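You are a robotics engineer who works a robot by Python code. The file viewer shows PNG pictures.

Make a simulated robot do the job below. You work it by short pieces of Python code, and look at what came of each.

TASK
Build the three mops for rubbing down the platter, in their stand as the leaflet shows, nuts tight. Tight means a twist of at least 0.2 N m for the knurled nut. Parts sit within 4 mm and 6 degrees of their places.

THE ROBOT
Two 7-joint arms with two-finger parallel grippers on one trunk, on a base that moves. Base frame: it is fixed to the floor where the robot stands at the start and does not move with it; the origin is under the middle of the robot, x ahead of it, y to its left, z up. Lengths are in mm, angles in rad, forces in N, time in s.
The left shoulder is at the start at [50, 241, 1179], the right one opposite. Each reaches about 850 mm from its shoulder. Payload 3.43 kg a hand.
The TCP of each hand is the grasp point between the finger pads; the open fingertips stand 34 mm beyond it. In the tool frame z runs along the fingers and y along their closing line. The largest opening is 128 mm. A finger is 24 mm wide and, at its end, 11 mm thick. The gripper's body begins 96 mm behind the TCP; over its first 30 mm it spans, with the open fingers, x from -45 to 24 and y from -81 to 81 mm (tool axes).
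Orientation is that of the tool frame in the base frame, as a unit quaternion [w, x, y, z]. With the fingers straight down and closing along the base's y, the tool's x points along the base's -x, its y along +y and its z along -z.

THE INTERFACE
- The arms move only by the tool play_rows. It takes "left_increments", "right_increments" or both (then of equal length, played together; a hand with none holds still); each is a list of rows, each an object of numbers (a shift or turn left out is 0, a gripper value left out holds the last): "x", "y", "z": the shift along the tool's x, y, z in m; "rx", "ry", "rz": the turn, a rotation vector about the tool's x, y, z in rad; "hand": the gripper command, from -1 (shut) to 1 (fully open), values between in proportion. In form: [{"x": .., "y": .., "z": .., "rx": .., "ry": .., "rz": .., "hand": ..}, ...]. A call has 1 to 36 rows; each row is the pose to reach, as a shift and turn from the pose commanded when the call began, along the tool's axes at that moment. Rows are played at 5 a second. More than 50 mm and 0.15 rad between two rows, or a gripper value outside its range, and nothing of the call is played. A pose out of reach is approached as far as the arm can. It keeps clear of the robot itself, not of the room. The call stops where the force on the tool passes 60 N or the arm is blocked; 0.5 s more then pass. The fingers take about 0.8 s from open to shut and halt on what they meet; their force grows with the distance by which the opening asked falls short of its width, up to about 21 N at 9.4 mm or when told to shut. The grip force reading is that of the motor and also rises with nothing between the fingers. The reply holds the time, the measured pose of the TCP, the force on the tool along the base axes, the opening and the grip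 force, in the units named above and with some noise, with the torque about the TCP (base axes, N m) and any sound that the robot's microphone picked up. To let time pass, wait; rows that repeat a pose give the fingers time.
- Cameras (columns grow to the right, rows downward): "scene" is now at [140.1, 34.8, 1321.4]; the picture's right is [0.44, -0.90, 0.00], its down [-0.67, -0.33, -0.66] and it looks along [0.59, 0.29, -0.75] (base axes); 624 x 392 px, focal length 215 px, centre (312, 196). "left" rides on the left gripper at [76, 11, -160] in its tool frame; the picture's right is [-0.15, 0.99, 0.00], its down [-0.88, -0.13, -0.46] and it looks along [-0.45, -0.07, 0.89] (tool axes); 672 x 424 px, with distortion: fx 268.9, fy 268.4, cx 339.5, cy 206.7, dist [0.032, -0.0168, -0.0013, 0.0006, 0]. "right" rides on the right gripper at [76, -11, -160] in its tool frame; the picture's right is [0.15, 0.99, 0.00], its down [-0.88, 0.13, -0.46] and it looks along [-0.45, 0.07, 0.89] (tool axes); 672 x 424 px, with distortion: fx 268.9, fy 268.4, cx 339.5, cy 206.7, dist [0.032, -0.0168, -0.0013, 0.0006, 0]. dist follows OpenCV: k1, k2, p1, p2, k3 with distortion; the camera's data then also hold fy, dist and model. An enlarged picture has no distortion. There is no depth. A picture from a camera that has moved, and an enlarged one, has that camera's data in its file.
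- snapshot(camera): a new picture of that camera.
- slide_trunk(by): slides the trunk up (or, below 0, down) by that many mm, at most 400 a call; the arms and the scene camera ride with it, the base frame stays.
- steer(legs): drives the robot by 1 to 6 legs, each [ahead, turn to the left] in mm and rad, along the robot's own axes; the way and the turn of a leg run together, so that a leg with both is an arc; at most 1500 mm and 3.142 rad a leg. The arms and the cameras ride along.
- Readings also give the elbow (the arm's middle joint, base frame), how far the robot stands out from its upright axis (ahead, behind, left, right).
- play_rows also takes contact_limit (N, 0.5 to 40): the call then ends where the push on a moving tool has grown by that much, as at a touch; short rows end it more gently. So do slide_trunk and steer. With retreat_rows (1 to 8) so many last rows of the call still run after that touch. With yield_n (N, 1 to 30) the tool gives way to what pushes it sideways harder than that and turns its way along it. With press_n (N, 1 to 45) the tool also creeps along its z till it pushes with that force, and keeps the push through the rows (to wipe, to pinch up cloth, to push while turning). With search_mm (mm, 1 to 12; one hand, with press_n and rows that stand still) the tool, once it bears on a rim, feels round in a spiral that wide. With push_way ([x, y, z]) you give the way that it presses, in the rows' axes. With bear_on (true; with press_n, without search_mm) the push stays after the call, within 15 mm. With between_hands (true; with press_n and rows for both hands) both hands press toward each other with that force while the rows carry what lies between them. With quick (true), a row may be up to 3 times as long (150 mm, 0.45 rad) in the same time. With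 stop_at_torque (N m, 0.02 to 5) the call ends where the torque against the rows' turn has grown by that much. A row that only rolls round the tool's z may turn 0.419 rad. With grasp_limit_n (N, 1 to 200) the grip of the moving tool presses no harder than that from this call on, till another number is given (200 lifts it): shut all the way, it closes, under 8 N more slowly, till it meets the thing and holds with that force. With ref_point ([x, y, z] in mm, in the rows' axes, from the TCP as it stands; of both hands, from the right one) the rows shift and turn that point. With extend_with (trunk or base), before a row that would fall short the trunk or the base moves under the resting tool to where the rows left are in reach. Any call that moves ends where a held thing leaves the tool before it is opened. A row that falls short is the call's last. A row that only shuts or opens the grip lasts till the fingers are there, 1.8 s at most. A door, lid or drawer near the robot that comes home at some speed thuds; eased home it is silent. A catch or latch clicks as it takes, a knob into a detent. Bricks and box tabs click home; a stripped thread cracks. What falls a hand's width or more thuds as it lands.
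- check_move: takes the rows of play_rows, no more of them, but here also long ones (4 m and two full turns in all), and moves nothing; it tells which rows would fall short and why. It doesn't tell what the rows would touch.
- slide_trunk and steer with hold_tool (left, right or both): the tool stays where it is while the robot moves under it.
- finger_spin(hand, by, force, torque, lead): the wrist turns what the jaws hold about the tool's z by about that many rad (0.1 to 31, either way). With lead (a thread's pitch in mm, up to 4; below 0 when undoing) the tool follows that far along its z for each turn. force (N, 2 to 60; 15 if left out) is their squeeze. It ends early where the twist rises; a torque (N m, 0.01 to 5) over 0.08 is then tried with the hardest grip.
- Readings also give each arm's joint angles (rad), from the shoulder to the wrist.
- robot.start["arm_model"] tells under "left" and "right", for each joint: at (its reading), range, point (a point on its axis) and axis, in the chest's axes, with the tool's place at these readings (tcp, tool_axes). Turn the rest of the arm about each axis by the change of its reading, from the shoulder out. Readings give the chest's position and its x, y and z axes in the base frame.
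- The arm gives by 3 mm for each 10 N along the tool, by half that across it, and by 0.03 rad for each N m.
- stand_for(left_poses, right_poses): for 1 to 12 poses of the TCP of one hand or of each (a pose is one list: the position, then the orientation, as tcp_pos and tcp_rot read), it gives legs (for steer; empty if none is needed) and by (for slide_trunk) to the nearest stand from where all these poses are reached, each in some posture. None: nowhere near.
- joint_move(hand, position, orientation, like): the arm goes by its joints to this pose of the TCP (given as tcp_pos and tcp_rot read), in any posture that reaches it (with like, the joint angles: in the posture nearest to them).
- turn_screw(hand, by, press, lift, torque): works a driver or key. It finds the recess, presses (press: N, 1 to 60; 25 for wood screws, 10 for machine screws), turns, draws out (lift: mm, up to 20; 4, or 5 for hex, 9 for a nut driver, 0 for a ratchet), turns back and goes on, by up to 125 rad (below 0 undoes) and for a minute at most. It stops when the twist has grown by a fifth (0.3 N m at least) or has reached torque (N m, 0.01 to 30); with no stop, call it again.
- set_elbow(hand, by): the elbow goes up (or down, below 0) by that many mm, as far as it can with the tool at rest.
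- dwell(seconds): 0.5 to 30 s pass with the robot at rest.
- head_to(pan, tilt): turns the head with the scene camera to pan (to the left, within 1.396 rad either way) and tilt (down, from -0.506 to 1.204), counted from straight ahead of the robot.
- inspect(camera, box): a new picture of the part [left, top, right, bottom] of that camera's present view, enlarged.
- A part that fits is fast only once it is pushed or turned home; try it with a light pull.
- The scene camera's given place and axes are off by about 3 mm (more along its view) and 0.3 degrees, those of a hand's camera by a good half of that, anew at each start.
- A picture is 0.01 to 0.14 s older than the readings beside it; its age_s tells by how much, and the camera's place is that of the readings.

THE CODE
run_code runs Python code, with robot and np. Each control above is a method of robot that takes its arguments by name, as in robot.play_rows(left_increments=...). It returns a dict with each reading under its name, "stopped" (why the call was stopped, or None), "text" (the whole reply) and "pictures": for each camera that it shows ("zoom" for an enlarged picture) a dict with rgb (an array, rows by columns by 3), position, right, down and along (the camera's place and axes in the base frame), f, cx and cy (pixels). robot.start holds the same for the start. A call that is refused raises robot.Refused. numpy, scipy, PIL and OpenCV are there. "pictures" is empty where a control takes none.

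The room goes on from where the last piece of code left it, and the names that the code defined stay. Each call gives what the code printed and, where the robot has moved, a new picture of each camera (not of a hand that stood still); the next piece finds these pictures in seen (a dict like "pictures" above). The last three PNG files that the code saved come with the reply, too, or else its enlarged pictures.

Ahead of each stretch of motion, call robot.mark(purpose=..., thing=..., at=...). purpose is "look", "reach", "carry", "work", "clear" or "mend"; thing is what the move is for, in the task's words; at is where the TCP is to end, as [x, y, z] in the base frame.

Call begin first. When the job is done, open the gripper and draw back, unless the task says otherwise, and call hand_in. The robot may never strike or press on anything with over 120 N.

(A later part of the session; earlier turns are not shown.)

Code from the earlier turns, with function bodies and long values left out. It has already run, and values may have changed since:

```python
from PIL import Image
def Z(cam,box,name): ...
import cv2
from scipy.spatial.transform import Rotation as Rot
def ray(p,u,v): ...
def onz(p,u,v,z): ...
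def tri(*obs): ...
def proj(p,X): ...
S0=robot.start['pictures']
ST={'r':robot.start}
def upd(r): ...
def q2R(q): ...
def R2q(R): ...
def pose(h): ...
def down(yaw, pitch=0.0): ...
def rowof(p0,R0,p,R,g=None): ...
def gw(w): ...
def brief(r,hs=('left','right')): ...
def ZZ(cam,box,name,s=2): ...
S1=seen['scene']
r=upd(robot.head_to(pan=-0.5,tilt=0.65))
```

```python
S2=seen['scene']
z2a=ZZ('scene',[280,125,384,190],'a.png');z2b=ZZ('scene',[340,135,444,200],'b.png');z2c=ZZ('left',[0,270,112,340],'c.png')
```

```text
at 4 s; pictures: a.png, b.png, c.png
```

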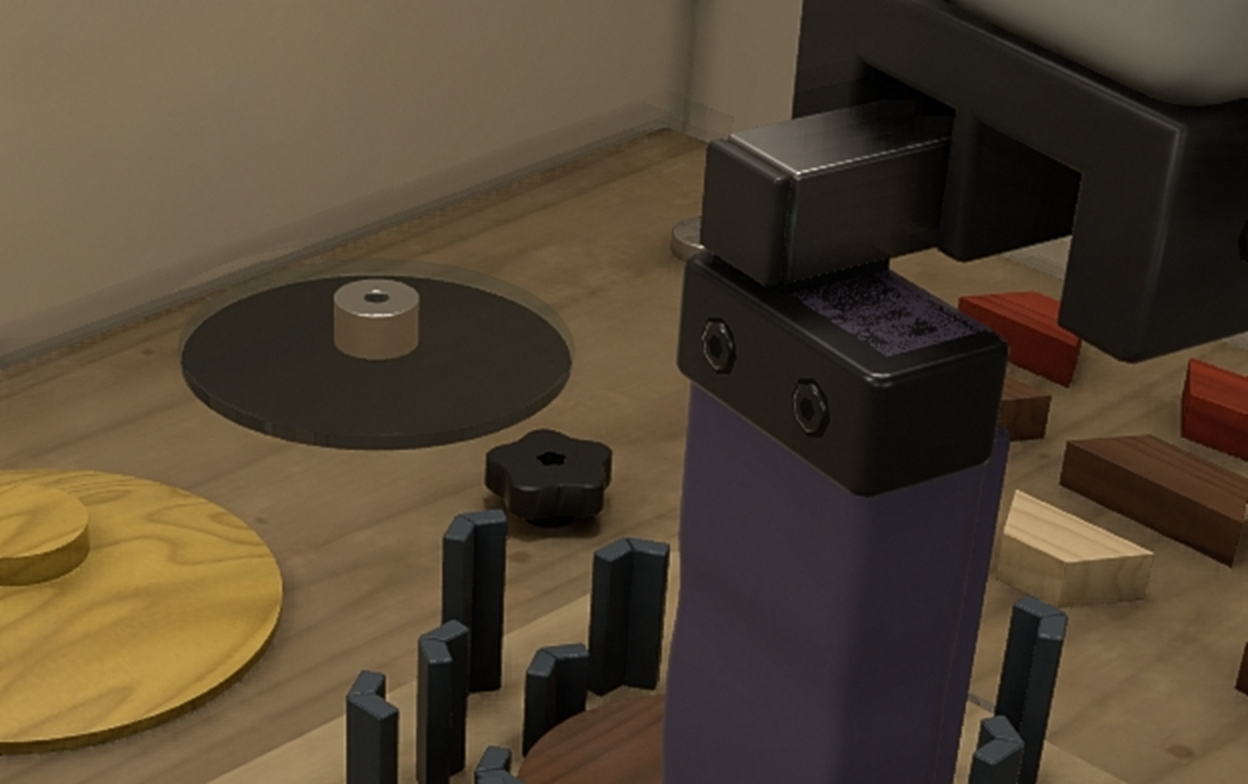

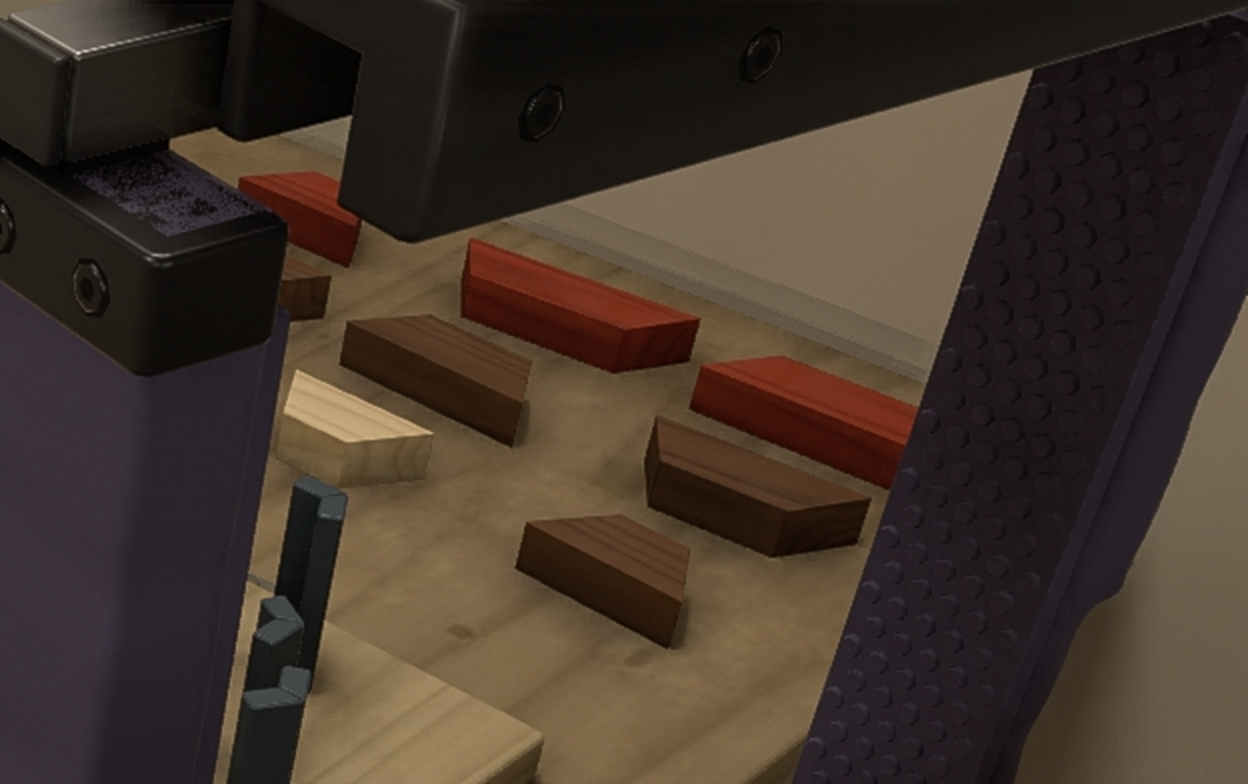

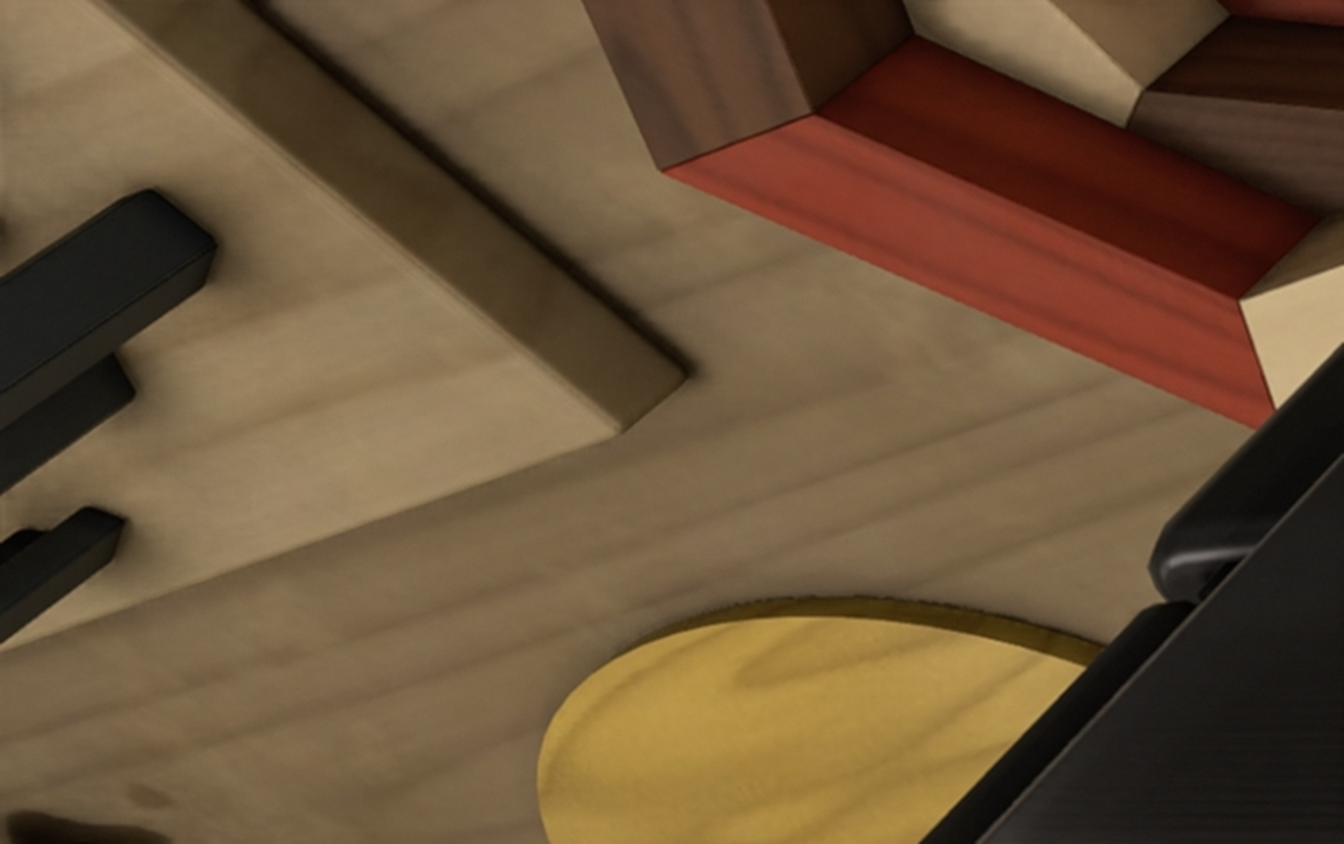

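```python
z2c=ZZ('left',[0,350,80,410],'c.png')
print(onz(z2a,690/2,232/2,857))
print(onz(S0['left'],3,383,857))
# bench edges
for n,u,v in [('front L',0,187),('front M',300,253),('front R',600,321),('back L',12,83),('back',300,118),('backR',620,158)]:
    print(n,onz(S1,u,v,846))
print('corner back right',onz(z2a,670/2,130/2,846),'front right',onz(S2,413,199,846))
print('wall floor',onz(S2,425,297,0),onz(S2,478,338,0),onz(S2,385,268,0))
# rectified top view
def topview(p,z,x0,x1,y0,y1,s=1.0):
    xs=np.arange(x1,x0,-1/s);ys=np.arange(y1,y0,-1/s)
    X,Y=np.meshgrid(xs,ys,indexing='ij');P=np.c_[X.ravel(),Y.ravel(),np.full(X.size,z)]
    uv=proj(p,P).astype(np.float32).reshape(X.shape+(2,))
    bad=((P-np.array(p['position']))@np.array(p['along'])).reshape(X.shape)<1
    uv[bad]=-10
    return cv2.remap(p['rgb'],uv[...,0],uv[...,1],cv2.INTER_CUBIC)
Image.fromarray(topview(S1,850,0,1200,-1000,2000,0.55)).save('a.png')
Image.fromarray(topview(S2,850,0,1200,-1000,600,0.7)).save('b.png')
```

```text
[1043.1  -688.67  857.  ]
[1025.28 -644.28  857.  ]
front L [ 122.73 1091.65  846.  ]
front M [339.22 165.79 846.  ]
front R [ 473.4  -425.88  846.  ]
back L [ 521.98 2063.18  846.  ]
back [894.47 467.62 846.  ]
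backR [1150.99 -663.45  846.  ]
corner back right [1171.47 -764.28  846.  ] front right [ 518.13 -672.08  846.  ]
wall floor [  415.5  -1007.26     0.  ] [  119.74 -1068.12     0.  ] [ 695.61 -935.63   -0.  ]
at 4 s; pictures: c.png, a.png, b.png
```

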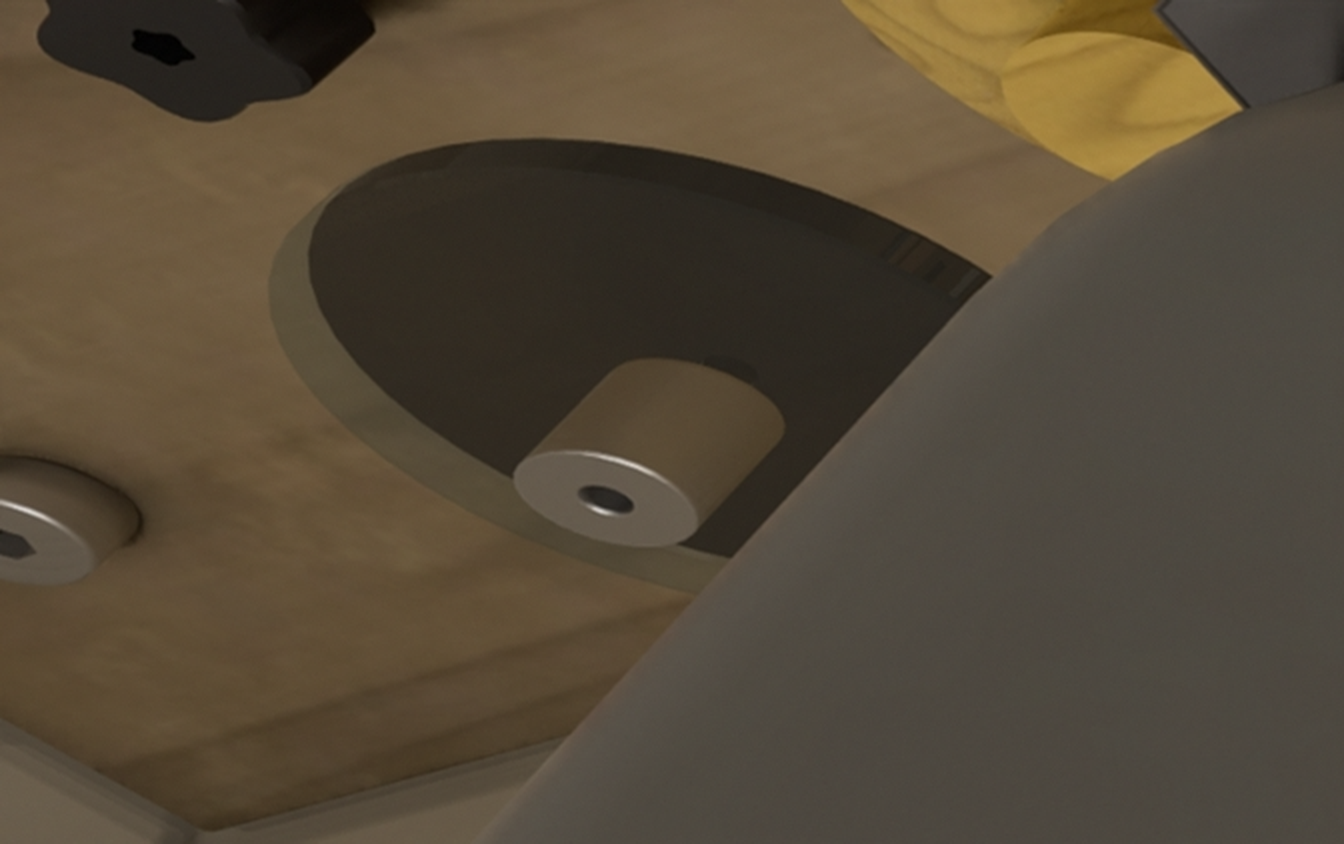

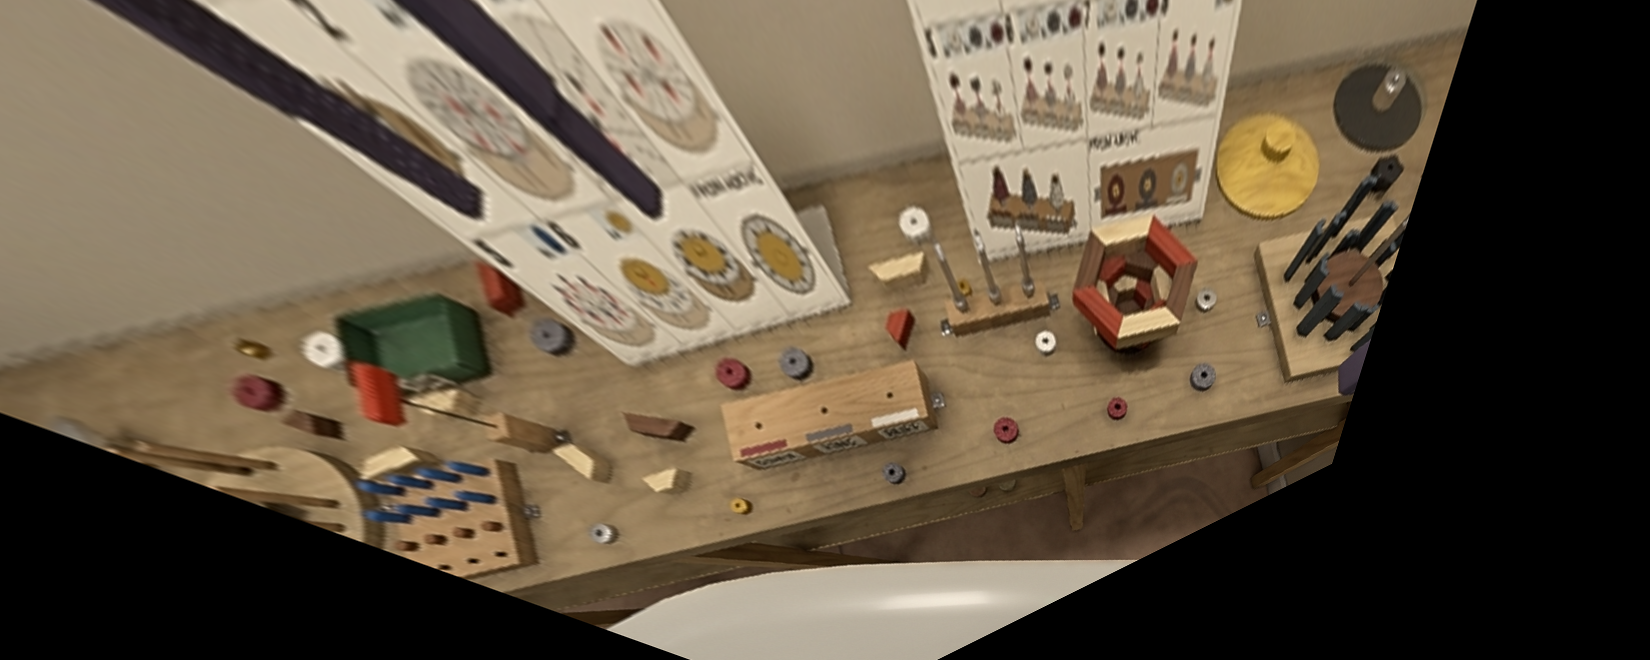

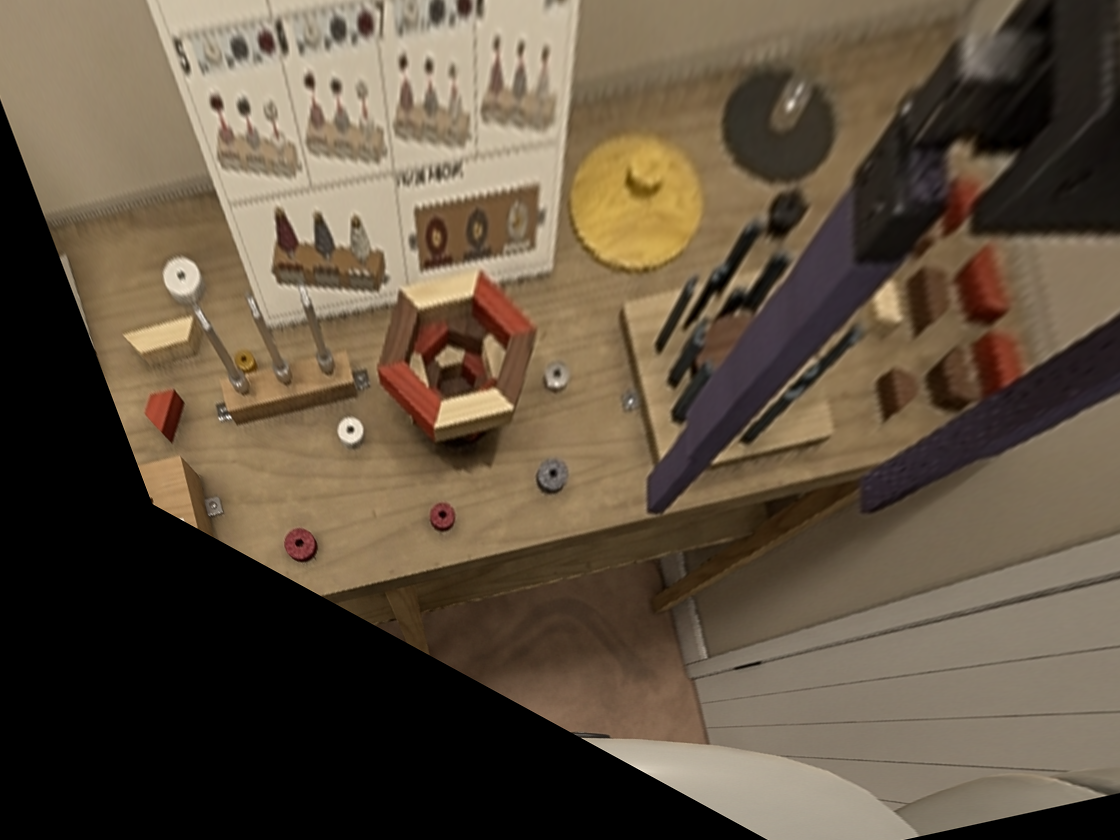

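```python
zb=ZZ('right',[300,0,672,235],'a.png');zb2=ZZ('left',[0,0,336,212],'b.png')
R1=robot.snapshot(camera='right')['pictures']['right']
print(tri((S0['right'],299,28),(R1,392,47)), tri((S0['right'],393,45),(R1,487,62)))
print('leg',tri((S0['right'],343,116),(R1,397,125)),tri((S0['right'],548,98),(R1,599,108)),tri((S0['right'],147,132),(R1,203,142)))
TH=np.radians(13.0)
Rb=Rot.from_euler('z',TH)
def B(u,v,z=0): return Rb.apply([u,v,z])
def iB(p): return Rb.inv().apply(p)
def P7(p,R): return [float(a) for a in p]+R2q(R)
for n,(u,v) in dict(washerFR=(856,-890),whiteFR=(750,-928),nutFL=(895,1366),coarse=(532,473),whiteback=(843,147)).items():
    for h in('left','right'):
        try:
            r=robot.stand_for(**{h+'_poses':[P7(B(u,v,882),down(13))]});print(n,h,r['text'])
        except Exception as e: print(n,h,e)
```

```text
(array([ 150.11, -123.05,  425.87]), [2.5, 2.5]) (array([154.05, 133.21, 470.93]), [0.6, 0.6])
leg (array([421.26,  45.03, -15.21]), [1.5, 1.5]) (array([216.95, 981.35, -56.93]), [2.7, 2.7]) (array([ 636.56, -874.28,  -14.98]), [4.5, 4.5])
washerFR left legs: [[0.0, -1.152], [738.7, 0.0], [0.0, 0.105]]
by: 0.0
washerFR right legs: [[0.0, -1.107], [670.8, 0.0], [0.0, 2.154]]
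by: 0.0
whiteFR left legs: [[0.0, -1.107], [670.8, 0.0], [0.0, 0.059]]
by: 0.0
whiteFR right legs: [[0.0, -0.951], [645.2, 0.0], [0.0, 1.213]]
by: 0.0
nutFL left legs: [[0.0, -1.504], [-1127.5, 0.0], [0.0, 1.243]]
by: 0.0
nutFL right legs: [[0.0, -1.508], [-1202.3, 0.0], [0.0, 3.079]]
by: -200.0
coarse left legs: [[75.0, 0.0]]
by: 0.0
coarse right legs: [[0.0, 1.405], [456.2, 0.0], [0.0, -1.405]]
by: 0.0
whiteback left legs: [[0.0, 1.107], [167.7, 0.0], [0.0, -2.154]]
by: 0.0
whiteback right legs: [[0.0, 1.326], [309.2, 0.0], [0.0, -0.279]]
by: 0.0
at 4 s; pictures: scene, a.png, b.png
```

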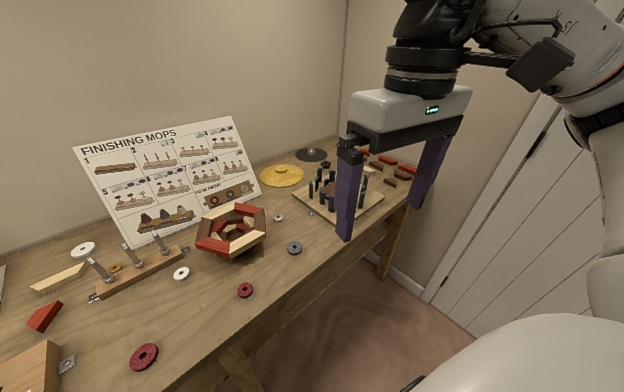

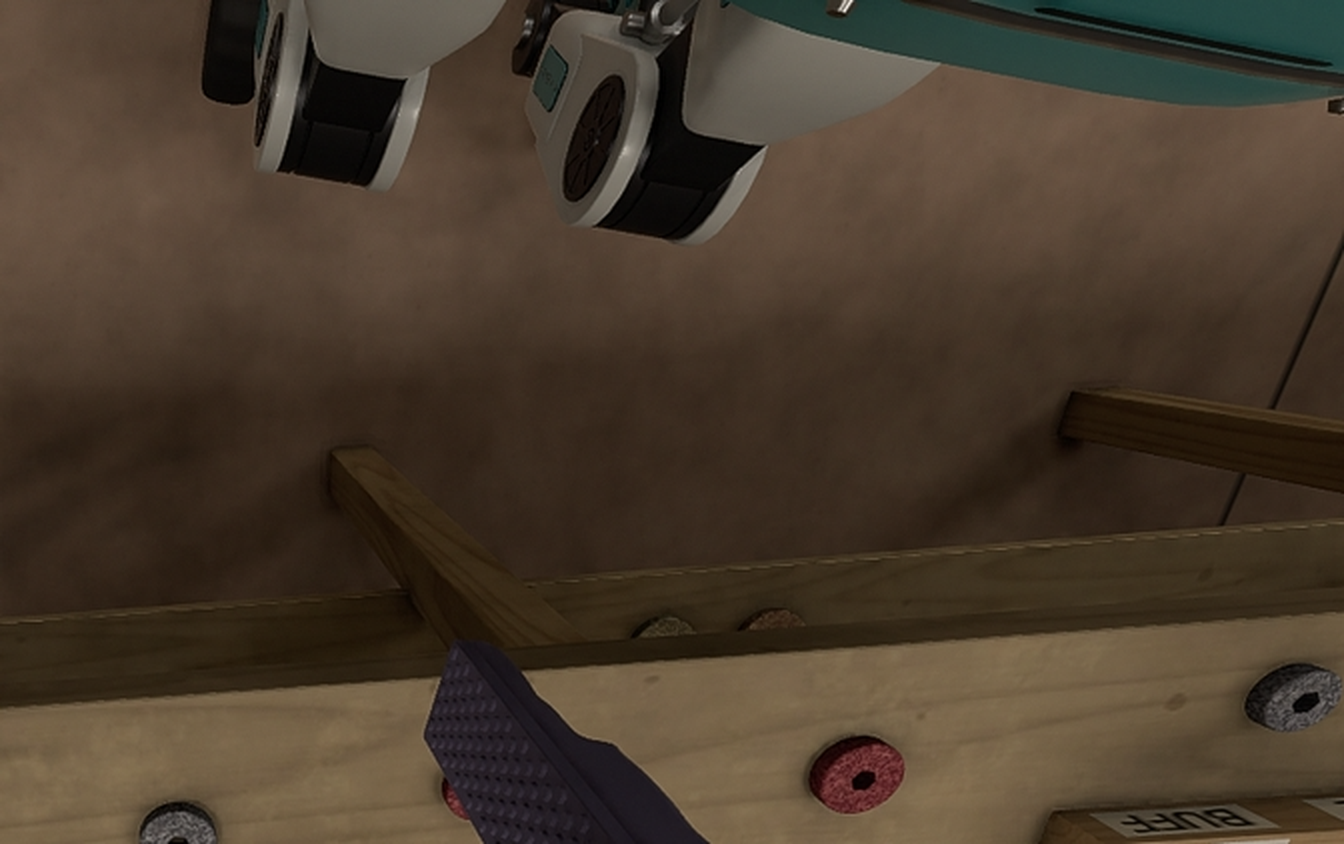

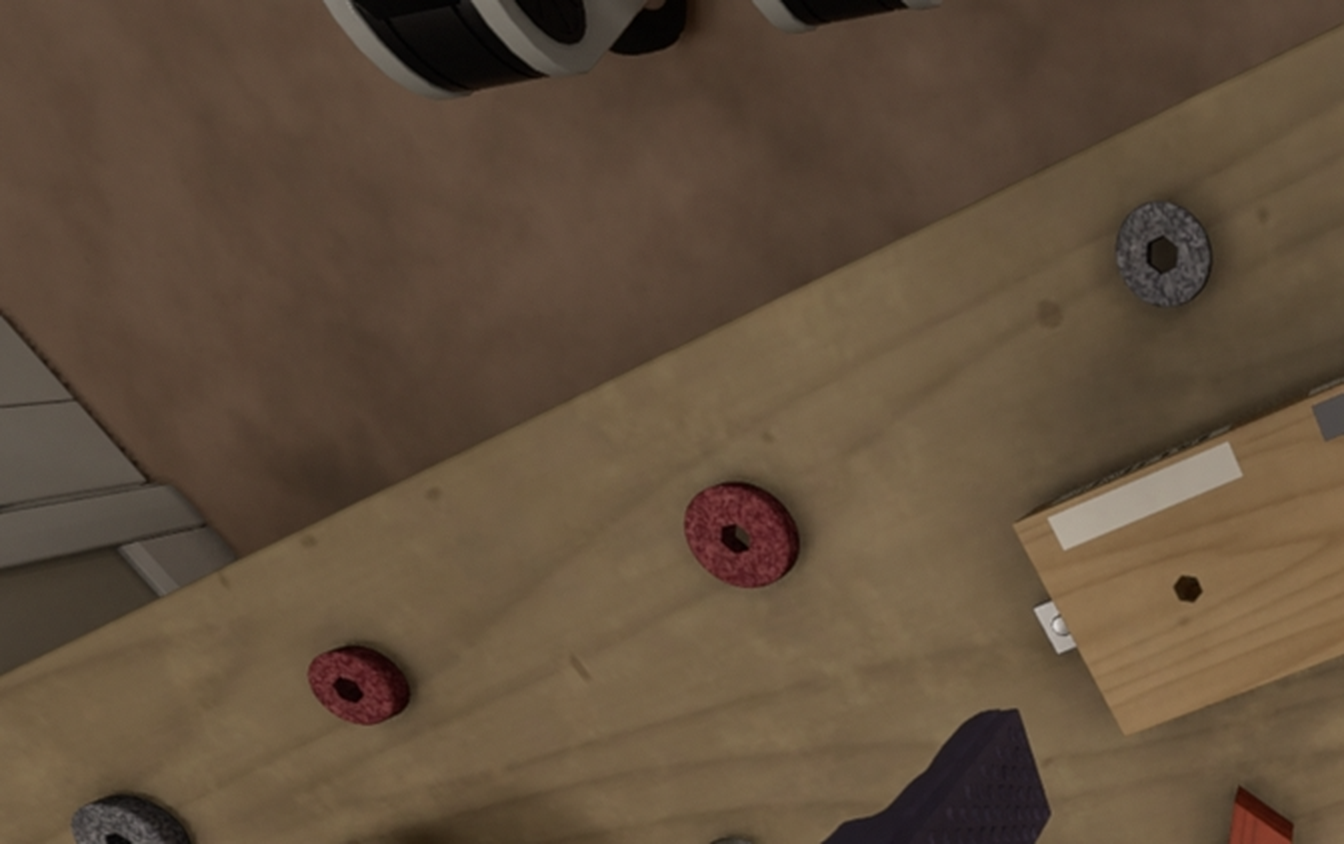

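```python
from scipy.optimize import least_squares
AM=robot.start['arm_model']
def rodr(a,t):
    K=np.array([[0,-a[2],a[1]],[a[2],0,-a[0]],[-a[1],a[0],0]]);return np.eye(3)+np.sin(t)*K+(1-np.cos(t))*K@K
AMN={h:dict(at=np.array(m['at']),pt=np.array(m['point']),ax=np.array([np.array(a)/np.linalg.norm(a) for a in m['axis']]),tcp=np.array(m['tcp']),R=Rot.from_matrix(np.array(m['tool_axes']).T).as_matrix(),rg=np.array(m['range'])) for h,m in AM.items()}
def fk(h,q,full=False):
    m=AMN[h];R=np.eye(3);t=np.zeros(3);P=[];A=[]
    for i in range(7):
        P.append(R@m['pt'][i]+t);A.append(R@m['ax'][i])
        Ri=rodr(m['ax'][i],q[i]-m['at'][i]);ti=m['pt'][i]-Ri@m['pt'][i]
        t=R@ti+t;R=R@Ri
    if full:return R@m['tcp']+t,R@m['R'],np.array(P),np.array(A)
    return R@m['tcp']+t,R@m['R']
def ik(h,p,Rm,q0,it=60,mar=0.03):
    m=AMN[h];q=np.array(q0,float);lo=m['rg'][:,0]+mar;hi=m['rg'][:,1]-mar
    for k in range(it):
        t,R,P,A=fk(h,q,True)
        e=np.r_[(p-t)/300,Rot.from_matrix(Rm@R.T).as_rotvec()]
        if np.linalg.norm(e)<1e-3:break
        J=np.r_[np.cross(A,t-P).T/300,A.T]
        free=np.ones(7,bool)
        for _ in range(3):
            Jf=J*free;dq=Jf.T@np.linalg.solve(Jf@Jf.T+0.002*np.eye(6),e)
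            bad=((q<=lo)&(dq<0))|((q>=hi)&(dq>0))
            if not (bad&free).any():break
            free&=~bad
        s=np.abs(dq).max()
        q=np.clip(q+dq*min(1,0.3/max(s,1e-9)),lo,hi)
    return q,float(np.linalg.norm(e))
r=ST['r'];print(fk('right',r['right_joint angles'])[0]+r['chest position'],r['right_tcp_pos'])
qL=np.array(r['left_joint angles']);qR=np.array(r['right_joint angles'])
qLm=qR*np.array([1,1,-1,1,-1,1,-1])
print(fk('left',qLm)[0],fk('right',qR)[0])
for h,q0,sg in(('right',qR,-1),('left',qL,1)):
  print(h)
  for z in (882,1020):
    print('z',z)
    for x in range(700,150,-50):
        s=''
        for y in range(900,-901,-100):
            q,e=ik(h,np.array([x,y,z-1179.]),down(0).as_matrix(),q0)
            s+=' %4.1f'%q[6] if e<2e-3 else '   . '
        print(x,s)
```

```text
[ 301.55 -250.56 1150.91] [300.7, -250.1, 1151.1]
[  37.05  419.57 -179.03] [ 301.55 -249.16  -27.49]
right
z 882
700    .    .    .    .    .    .    .    .    .    .    .    .    .    .    .    .    .    .    . 
650    .    .    .    .    .    .    .    .    .    .    .  -2.8   .    .    .    .    .    .    . 
600    .    .    .    .    .    .    .    .    .  -2.5 -2.4 -2.6 -2.7   .    .    .    .    .    . 
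550    .    .    .    .    .    .    .    .    .  -2.2 -2.2 -2.4 -2.6 -2.8   .    .    .    .    . 
500    .    .    .    .    .    .    .    .  -2.0 -2.0 -2.1 -2.2 -2.5 -2.7   .    .    .    .    . 
450    .    .    .    .    .    .    .    .  -1.8 -1.8 -1.9 -2.1 -2.4 -2.6 -3.0   .    .    .    . 
400    .    .    .    .    .    .    .    .  -1.7 -1.7 -1.8 -2.0 -2.3 -2.6 -2.9   .    .    .    . 
350    .    .    .    .    .    .    .    .  -1.5 -1.5 -1.6 -1.8 -2.2 -2.5 -2.9   .    .    .    . 
300    .    .    .    .    .    .    .    .  -1.3 -1.3 -1.4 -1.7 -2.1 -2.5 -2.9   .    .    .    . 
250    .    .    .    .    .    .    .    .  -1.1 -1.1 -1.2   .    .  -2.6 -3.0   .    .    .    . 
200    .    .    .    .    .    .    .    .  -1.0 -0.9   .    .    .    .    .    .    .    .    . 
z 1020
700    .    .    .    .    .    .    .    .    .    .    .    .    .    .    .    .    .    .    . 
650    .    .    .    .    .    .    .    .    .    .    .  -2.9   .    .    .    .    .    .    . 
600    .    .    .    .    .    .    .    .    .  -2.5 -2.5 -2.6 -2.8   .    .    .    .    .    . 
550    .    .    .    .    .    .    .    .    .  -2.2 -2.3 -2.4 -2.6 -2.8   .    .    .    .    . 
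500    .    .    .    .    .    .    .    .  -2.1 -2.0 -2.1 -2.2 -2.5 -2.7   .    .    .    .    . 
450    .    .    .    .    .    .    .    .  -1.9 -1.8 -1.9 -2.1 -2.4 -2.6 -3.0   .    .    .    . 
400    .    .    .    .    .    .    .    .  -1.7 -1.7 -1.8 -2.0 -2.3 -2.6 -2.9   .    .    .    . 
350    .    .    .    .    .    .    .    .  -1.5 -1.5 -1.6 -1.9 -2.2 -2.5 -2.9   .    .    .    . 
300    .    .    .    .    .    .    .    .  -1.4 -1.4 -1.5 -1.8 -2.1 -2.5 -2.9   .    .    .    . 
250    .    .    .    .    .    .    .    .  -1.2 -1.2 -1.3   .    .  -2.5 -2.9   .    .    .    . 
200    .    .    .    .    .    .    .    .  -1.1 -1.1   .    .    .    .    .    .    .    .    . 
left
z 882
700    .    .    .    .    .    .    .    .    .    .    .    .    .    .    .    .    .    .    . 
650    .    .    .    .    .    .    .    .    .    .    .    .    .    .    .    .    .    .    . 
600    .    .    .    .    .    .    .    .    .    .    .    .    .    .    .    .    .    .    . 
550    .    .    .    .    .    .    .    .    .    .    .    .    .    .    .    .    .    .    . 
500    .    .    .    .   0.0  0.3  0.6   .    .    .    .    .    .    .    .    .    .    .    . 
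450    .    .    .  -0.3  0.1  0.4  0.7   .    .    .    .    .    .    .    .    .    .    .    . 
400    .    .  -0.7 -0.2  0.2  0.5  0.8  1.1   .    .    .    .    .    .    .    .    .    .    . 
350    .    .  -0.5 -0.1  0.2  0.6  1.0  1.3   .    .    .    .    .    .    .    .    .    .    . 
300    .    .  -0.5 -0.2  0.1  0.6  1.1  1.5   .    .    .    .    .    .    .    .    .    .    . 
250    .  -1.0 -0.6 -0.3  0.1  0.4   .    .    .    .    .    .    .    .    .    .    .    .    . 
200    .  -1.0 -0.6 -0.3 -0.0   .    .    .    .    .    .    .    .    .    .    .    .    .    . 
z 1020
700    .    .    .    .    .    .    .    .    .    .    .    .    .    .    .    .    .    .    . 
650    .    .    .    .    .    .    .    .    .    .    .    .    .    .    .    .    .    .    . 
600    .    .    .    .    .    .    .    .    .    .    .    .    .    .    .    .    .    .    . 
550    .    .    .    .  -0.1  0.2  0.4   .    .    .    .    .    .    .    .    .    .    .    . 
500    .    .    .  -0.4 -0.0  0.3  0.5  0.8   .    .    .    .    .    .    .    .    .    .    . 
450    .    .    .  -0.2  0.1  0.4  0.6  0.9   .    .    .    .    .    .    .    .    .    .    . 
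400    .    .  -0.6 -0.2  0.2  0.5  0.7  0.9   .    .    .    .    .    .    .    .    .    .    . 
350    .    .  -0.5 -0.1  0.2  0.5  0.8  1.0   .    .    .    .    .    .    .    .    .    .    . 
300    .    .  -0.5 -0.1  0.2  0.6  0.9  1.1   .    .    .    .    .    .    .    .    .    .    . 
250    .  -1.0 -0.5 -0.1  0.2  0.6   .    .    .    .    .    .    .    .    .    .    .    .    . 
200    .  -1.0 -0.5   .    .    .    .    .    .    .    .    .    .    .    .    .    .    .    .
at 4 s; pictures: none, as the robot has not moved
```

```python
rng=np.random.default_rng(0)
def iks(h,p,Rm,n=40):
    m=AMN[h];out=[]
    for i in range(n):
        q,e=ik(h,np.array(p,float),Rm,rng.uniform(m['rg'][:,0],m['rg'][:,1]))
        if e<2e-3: out.append(q)
    return out
import itertools
for sg in itertools.product([1,-1],repeat=5):
    q=qR*np.r_[1,1,sg]
    t=fk('left',q)[0]
    if np.linalg.norm(t-[301,250,-27])<15: print(sg,t,fk('left',q)[1].round(2).tolist())
for h,p in (('left',[550,300,882-1179]),('left',[450,0,882-1179]),('right',[550,-300,882-1179])):
    print(h,p)
    for q in sorted(iks(h,p,down(0).as_matrix(),50),key=lambda q:(q[5]>0,q[0])): print(q,fk(h,q,True)[2][3].round())
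```

```text
(1, 1, 1, 1, 1) [301.63 249.18 -27.6 ] [[-1.0, -0.0, -0.0], [-0.0, 1.0, 0.0], [0.0, 0.0, -1.0]]
(1, 1, 1, 1, -1) [301.58 249.17 -27.6 ] [[0.78, 0.63, -0.0], [0.63, -0.78, 0.0], [0.0, -0.0, -1.0]]
left [550, 300, -297]
[ 0.89  0.49 -0.52  1.32  0.77 -1.96  0.33] [ 277.  379. -161.]
[ 1.06  0.66 -0.89  1.32  1.09 -1.78  0.47] [ 279.  418. -114.]
[ 1.25  0.74 -1.24  1.32  1.32 -1.62  0.53] [282. 436. -69.]
[ 1.45  0.76 -1.57  1.32  1.5  -1.47  0.56] [286. 441. -30.]
[ 1.46  0.76 -1.6   1.32  1.52 -1.46  0.56] [287. 441. -26.]
[ 1.83  0.66 -2.24  1.32  1.92 -1.15  0.51] [299. 419.  54.]
[ 1.88 -0.37  2.33  1.32 -2.07 -1.06 -0.7 ] [334. 142.  77.]
[ 1.91 -0.34  2.39  1.32 -2.13 -1.03 -0.67] [335. 149.  85.]
[ 1.94  0.57 -2.47  1.32  2.12 -1.04  0.45] [305. 399.  83.]
[ 1.96 -0.29  2.5   1.32 -2.25 -0.97 -0.62] [334. 164.  98.]
[ 0.99 -0.35  0.76  1.32  2.29  1.91  2.53] [ 306.  148. -149.]
[ 1.01 -0.37  0.8   1.32  2.25  1.89  2.51] [ 307.  143. -144.]
[ 1.02 -0.37  0.81  1.32  2.24  1.89  2.51] [ 308.  142. -143.]
[ 1.02  0.63 -0.81  1.32 -2.11  1.82 -2.69] [ 278.  412. -124.]
[ 1.15  0.7  -1.06  1.32 -1.94  1.7  -2.64] [280. 428. -93.]
[ 1.67  0.73 -1.95  1.32 -1.41  1.29 -2.59] [293. 434.  18.]
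[ 1.92  0.6  -2.41  1.32 -1.08  1.07 -2.68] [303. 404.  76.]
[ 1.97 -0.27  2.54  1.32  0.85  0.95  2.54] [334. 169. 102.]
[ 1.97 -0.27  2.54  1.32  0.85  0.95  2.54] [334. 169. 102.]
left [450, 0, -297]
[ 0.98  0.07 -1.    1.51  0.89 -1.97  1.12] [ 313.  247. -165.]
[ 1.01  0.1  -1.05  1.51  0.95 -1.93  1.15] [ 319.  254. -155.]
[ 1.02  0.1  -1.06  1.51  0.96 -1.92  1.16] [ 320.  255. -153.]
[ 1.15  0.16 -1.23  1.51  1.13 -1.8   1.23] [ 335.  271. -120.]
[ 1.26  0.19 -1.37  1.51  1.26 -1.69  1.28] [345. 280. -90.]
[ 1.74  0.14 -1.98  1.51  1.77 -1.2   1.3 ] [357. 266.  43.]
[ 1.77  0.12 -2.03  1.51  1.81 -1.16  1.29] [355. 261.  53.]
[ 1.35  0.2  -1.49  1.51 -1.79  1.6  -1.84] [351. 284. -65.]
[ 1.62  0.18 -1.83  1.51 -1.5   1.32 -1.82] [358. 277.  11.]
[ 1.86  0.07 -2.15  1.51 -1.2   1.06 -1.88] [350. 246.  79.]
[ 1.89  0.05 -2.19  1.51 -1.15  1.03 -1.9 ] [348. 241.  88.]
[ 1.98 -0.02 -2.32  1.51 -0.99  0.92 -1.97] [339. 219. 112.]
[ 2.03 -0.07 -2.39  1.51 -0.88  0.86 -2.02] [332. 205. 124.]
[ 2.12 -0.18 -2.54  1.51 -0.63  0.76 -2.17] [317. 174. 145.]
[ 2.12 -0.18 -2.54  1.51 -0.63  0.76 -2.17] [317. 174. 145.]
right [550, -300, -297]
[ 0.95  0.56 -0.65  1.32  0.9  -1.89  0.39] [ 277. -396. -144.]
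[ 0.95 -0.3   0.66  1.32 -0.76 -1.96 -0.56] [ 303. -160. -161.]
[ 0.96  0.58 -0.69  1.32  0.93 -1.88  0.41] [ 277. -400. -140.]
[ 0.98 -0.33  0.72  1.32 -0.82 -1.93 -0.59] [ 305. -153. -154.]
[ 0.99  0.61 -0.76  1.32  0.99 -1.84  0.43] [ 278. -407. -131.]
[ 1.    0.62 -0.78  1.32  1.   -1.83  0.44] [ 278. -409. -128.]
[ 1.01  0.62 -0.8   1.32  1.02 -1.82  0.44] [ 278. -411. -126.]
[ 1.01 -0.37  0.8   1.32 -0.9  -1.89 -0.63] [ 307. -143. -144.]
[ 1.43  0.76 -1.53  1.32  1.49 -1.48  0.56] [ 286. -441.  -33.]
[ 1.44  0.76 -1.55  1.32  1.5  -1.48  0.56] [ 286. -441.  -31.]
[ 1.77  0.7  -2.12  1.32  1.84 -1.21  0.53] [ 296. -427.   39.]
[ 1.89 -0.37  2.34  1.32 -2.08 -1.06 -0.69] [ 334. -143.   78.]
[ 0.94 -0.29  0.65  1.32  2.4   1.97  2.59] [ 302. -163. -163.]
[ 0.97  0.59 -0.72  1.32 -2.19  1.86 -2.72] [ 277. -403. -136.]
[ 1.01  0.62 -0.8   1.32 -2.13  1.82 -2.7 ] [ 278. -411. -126.]
[ 1.21  0.73 -1.17  1.32 -1.87  1.65 -2.62] [ 281. -433.  -79.]
[ 1.26  0.74 -1.26  1.32 -1.82  1.61 -2.61] [ 282. -436.  -68.]
[ 1.38  0.76 -1.46  1.32 -1.7   1.52 -2.59] [ 285. -440.  -43.]
[ 1.49  0.76 -1.63  1.32 -1.6   1.44 -2.58] [ 287. -441.  -21.]
[ 1.69  0.73 -1.98  1.32 -1.4   1.28 -2.59] [ 293. -433.   22.]
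[ 1.88 -0.37  2.34  1.32  1.06  1.06  2.44] [ 334. -143.   77.]
[ 1.92 -0.33  2.42  1.32  0.98  1.01  2.48] [ 334. -153.   89.]
[ 1.93 -0.32  2.44  1.32  0.96  1.    2.49] [ 334. -155.   91.]
[ 1.95 -0.3   2.49  1.32  0.9   0.98  2.51] [ 334. -162.   97.]
[ 1.96 -0.29  2.5   1.32  0.88  0.97  2.52] [ 334. -164.   99.]
at 4 s; pictures: none, as the robot has not moved
```

```python
def endpose(legs):
    x,y,h=ST['r']['robot x, y, heading']
    for a,t in legs:
        if abs(t)<1e-6: x+=a*np.cos(h);y+=a*np.sin(h)
        else:
            x+=a/t*(np.sin(h+t)-np.sin(h));y-=a/t*(np.cos(h+t)-np.cos(h));h+=t
    return x,y,h
def SF(L=None,R=None):
    kw={}
    if L:kw['left_poses']=L
    if R:kw['right_poses']=R
    r=robot.stand_for(**kw)
    if r.get('legs') is None: print(r['text']);return
    x,y,h=endpose(r['legs']);b=iB([x,y,0]);print('u %.0f v %.0f hd %.0f by'%(b[0],b[1],np.degrees(h)-13),r['by'])
def PP(u,v,z=882,yaw=0,pitch=0):return P7(B(u,v,z),down(13+yaw,pitch))
H=[PP(532,473,950),PP(532,358,950),PP(532,245,950)]
SF(L=H,R=H)
SF(L=H,R=H+[PP(680,-30,950),PP(680,100,950)])
SF(L=H+[PP(424,817)],R=H+[PP(680,-30,950),PP(680,100,950),PP(455,-294)])
SF(L=H+[PP(424,817),PP(786,824,882,0,20)],R=H+[PP(680,-30,950),PP(680,100,950),PP(455,-294),PP(843,147,882,0,20)])
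for u in (780,800,820,840,860,880,900):
    print(u,end=' ');SF(L=[PP(u,500)],R=[PP(u,20)])
for u in (900,940,980,1020,1060):
    print(u,end=' ');SF(L=[PP(u,500,950)])
print(iB(onz(R1,362,20,80)),iB(onz(R1,444,15,80)))
print(tri((S0['right'],440,2),(R1,640,28)))
```

```text
u 171 v 423 hd -13 by 0.0
u 154 v 350 hd 2 by 0.0
u 154 v 350 hd 2 by 0.0
u 227 v 333 hd 2 by 0.0
780 u 227 v 333 hd 2 by 0.0
800 u 227 v 333 hd 2 by 0.0
820 u 227 v 333 hd 2 by 0.0
840 u 227 v 333 hd 2 by 0.0
860 legs: None
by: None
880 legs: None
by: None
900 legs: None
by: None
900 u 154 v 350 hd -73 by 0.0
940 u 154 v 350 hd -73 by 0.0
980 legs: None
by: None
1020 legs: None
by: None
1060 legs: None
by: None
[   9.48 -208.41   80.  ] [20.29 96.06 80.  ]
(array([131.72, 113.  , 894.67]), [7.4, 7.4])
at 4 s; pictures: scene
```

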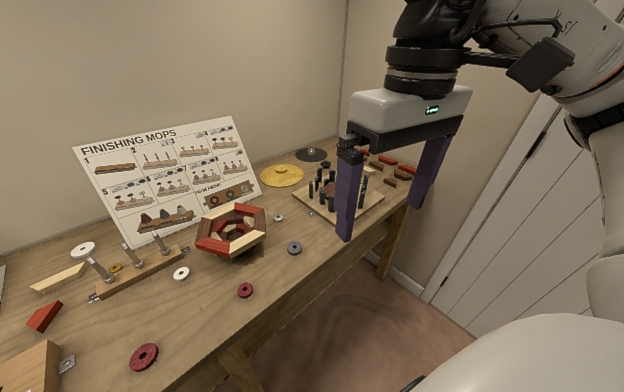

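```python
def patch(p,c,z,half=40,s=5,yaw=0):
    g=(np.arange(-half,half,1/s)+0.5/s);A,Bq=np.meshgrid(-g,-g,indexing='ij')
    cy,sy=np.cos(np.radians(yaw)),np.sin(np.radians(yaw))
    P=np.c_[c[0]+(A*cy-Bq*sy).ravel(),c[1]+(A*sy+Bq*cy).ravel(),np.full(A.size,z)]
    uv=proj(p,P).astype(np.float32).reshape(A.shape+(2,))
    return cv2.remap(p['rgb'],uv[...,0],uv[...,1],cv2.INTER_CUBIC)
def grid(im,half,s,step=10):
    im=im.copy()
    for k in range(-int(half//step),int(half//step)+1):
        x=int(round((half+k*step)*s))
        cv2.line(im,(x,0),(x,8),(0,255,255),1);cv2.line(im,(0,x),(8,x),(0,255,255),1)
    return im
L_=dict(redfar=(482,1514),whitefar=(555,1391),greyL=(581,980),red2=(522,661),grey2=(540,547),whiteback=(788,333),red3=(421,165),greyR=(510,-184),red4=(460,-36),white4=(579,93),grey4=(343,372),washL=(229,892),washR=(648,-191),nutL=(280,645))
ims=[]
for n,c in L_.items():
    im=grid(patch(S1,c,857,40,3),40,3);cv2.putText(im,n,(10,230),0,0.6,(255,255,0),1);ims.append(im)
im=grid(patch(S0['right'],(940,-736),857,40,3),40,3);ims.append(im)
Image.fromarray(np.vstack([np.hstack(ims[i:i+5]) for i in (0,5,10)])).save('a.png')
```

```text
at 4 s; pictures: a.png
```

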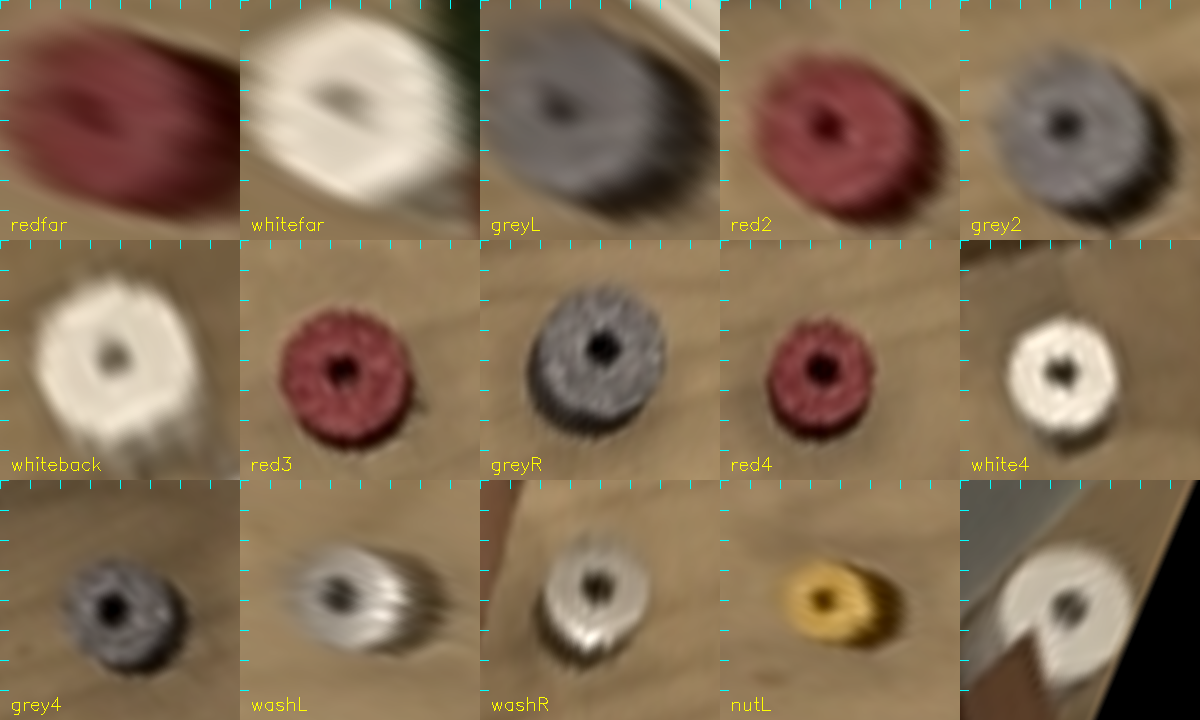

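```python
robot.mark(purpose='look',thing='floor and left end of the bench',at=[440,431,1152])
r=upd(robot.head_to(pan=1.3,tilt=0.45))
```

```text
at 6 s; pictures: scene
```

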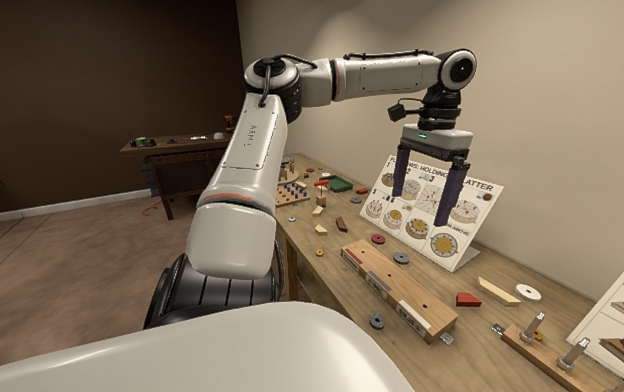

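```python
S3=seen['scene']
z3a=ZZ('scene',[335,235,470,345],'a.png',1);z3b=ZZ('scene',[480,280,624,392],'b.png',1)
print('leaflet1 top',tri((S1,163,48),(S3,388,154)),tri((S1,275,54),(S3,506,188)))
print('leaflet2 top',tri((S1,355,59),(S2,72,147)),tri((S1,508,71),(S2,232,116)))
print('leaflet2 bottom',iB(onz(S2,131,250,846)),iB(onz(S1,472,178,846)),'l1',iB(onz(S1,168,140,846)),iB(onz(S1,272,151,846)))
qL=np.array(ST['r']['left_joint angles'])
for tg in ([330,250,-29],[380,200,-29]):
  for q in sorted(iks('left',tg,down(0).as_matrix(),40),key=lambda q:q[0]):
    if q[5]>0 or q[1]>1.57 or q[2]>0: continue
    P=np.array([fk('left',qL+(q-qL)*s)[0] for s in np.linspace(0,1,11)])
    print(q,fk('left',q,True)[2][3].round(),P.min(0).round(),P.max(0).round())
```

```text
leaflet1 top (array([ 945.94, 1279.84,  995.28]), [7.0, 7.0]) (array([ 760.86,  468.75, 1116.09]), [1.9, 1.9])
leaflet2 top (array([ 947.39,  273.44, 1084.4 ]), [2.8, 2.8]) (array([1012.64, -172.25, 1090.08]), [1.0, 1.0])
leaflet2 bottom [768.67  49.87 846.  ] [ 743.18 -377.97  846.  ] l1 [700.65 701.23 846.  ] [728.05 290.24 846.  ]
[ 2.07  1.02 -1.4   2.06  2.11 -1.95  1.16] [205. 496.  88.] [330. 250. -82.] [440. 485. -22.]
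[ 2.18  1.03 -1.53  2.06  2.13 -1.9   1.13] [195. 497. 101.] [330. 250. -82.] [440. 487. -21.]
[ 2.52  1.   -1.94  2.06  2.21 -1.74  1.02] [163. 492. 145.] [330. 246. -87.] [440. 493. -21.]
[ 2.64  0.97 -2.09  2.06  2.25 -1.68  0.97] [150. 487. 162.] [330. 239. -89.] [440. 494. -22.]
[ 2.67  0.96 -2.12  2.06  2.26 -1.66  0.96] [147. 485. 166.] [330. 237. -90.] [440. 494. -22.]
[ 1.92  0.8  -1.31  1.88  1.99 -1.97  1.2 ] [265. 449.  84.] [ 355.  200. -105.] [440. 494. -27.]
[ 2.37  0.79 -1.87  1.88  2.17 -1.69  1.04] [217. 448. 161.] [ 363.  200. -105.] [440. 498. -27.]
at 6 s; pictures: a.png, b.png
```

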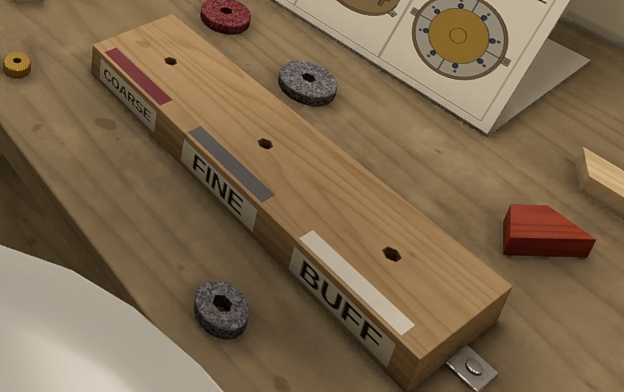

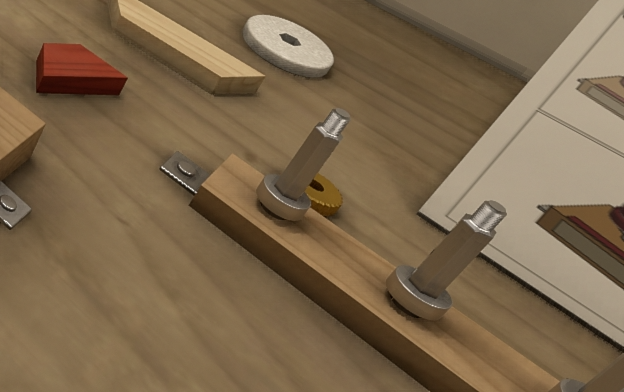

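```python
def rob():
    x,y,h=ST['r']['robot x, y, heading'];b=iB([x,y,0]);return b[0],b[1],np.degrees(h)-13
phi=np.radians(82);legs=[[0,float(phi+TH-0.001)],[270,0],[float(140*phi),float(-phi)]]
x,y,h=endpose(legs);print(iB([x,y,0]),np.degrees(h)-13)
robot.mark(purpose='reach',thing='mandrels',at=B(475,140,1150).tolist())
r=upd(robot.steer(legs=legs));print(r['text']);print(rob())
r=upd(robot.head_to(pan=-0.1,tilt=0.9))
```

```text
[172.89 389.48   0.  ] 5.329070518200751e-15
time_s: 15.3
left_tcp_pos: [421.6, 934.7, 1151.6]
left_tcp_rot: [0.0, -0.112, 0.994, 0.0]
left_ft_force: [0.1, -1.0, 0.0]
left_wrist_torque: [0.02, 0.0, 0.04]
left_gripper_width: 127.9
left_grip_force: 0.1
left_joint angles: [-0.408, 2.234, 0.518, 1.461, 2.168, -1.646, 0.22]
left_elbow: [124.6, 918.6, 1352.7]
right_tcp_pos: [436.8, 241.2, 1149.4]
right_tcp_rot: [-0.001, -0.11, 0.994, 0.0]
right_ft_force: [0.0, -0.2, 0.2]
right_wrist_torque: [0.0, -0.02, 0.01]
right_gripper_width: 128.0
right_grip_force: 0.1
right_joint angles: [2.087, 1.063, -1.37, 2.149, -0.967, 1.95, -1.908]
right_elbow: [388.0, -28.3, 1264.8]
trunk travel left (down, up): [-349.0, 52.0]
robot x, y, heading: [89.9, 416.2, 0.22]
stands out: [485.0, 280.0, 548.0, 566.0]
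chest position: [87.9, 417.8, 1178.0]
chest axes: [[0.9753, 0.2208, 0.0002], [-0.2208, 0.9753, 0.0], [-0.0002, 0.0, 1.0]]
head pan, tilt: [1.299, 0.452]
(np.float64(181.22049764210925), np.float64(385.30972117810137), np.float64(-0.39492850712188954))
at 17 s; pictures: scene, right, left
```

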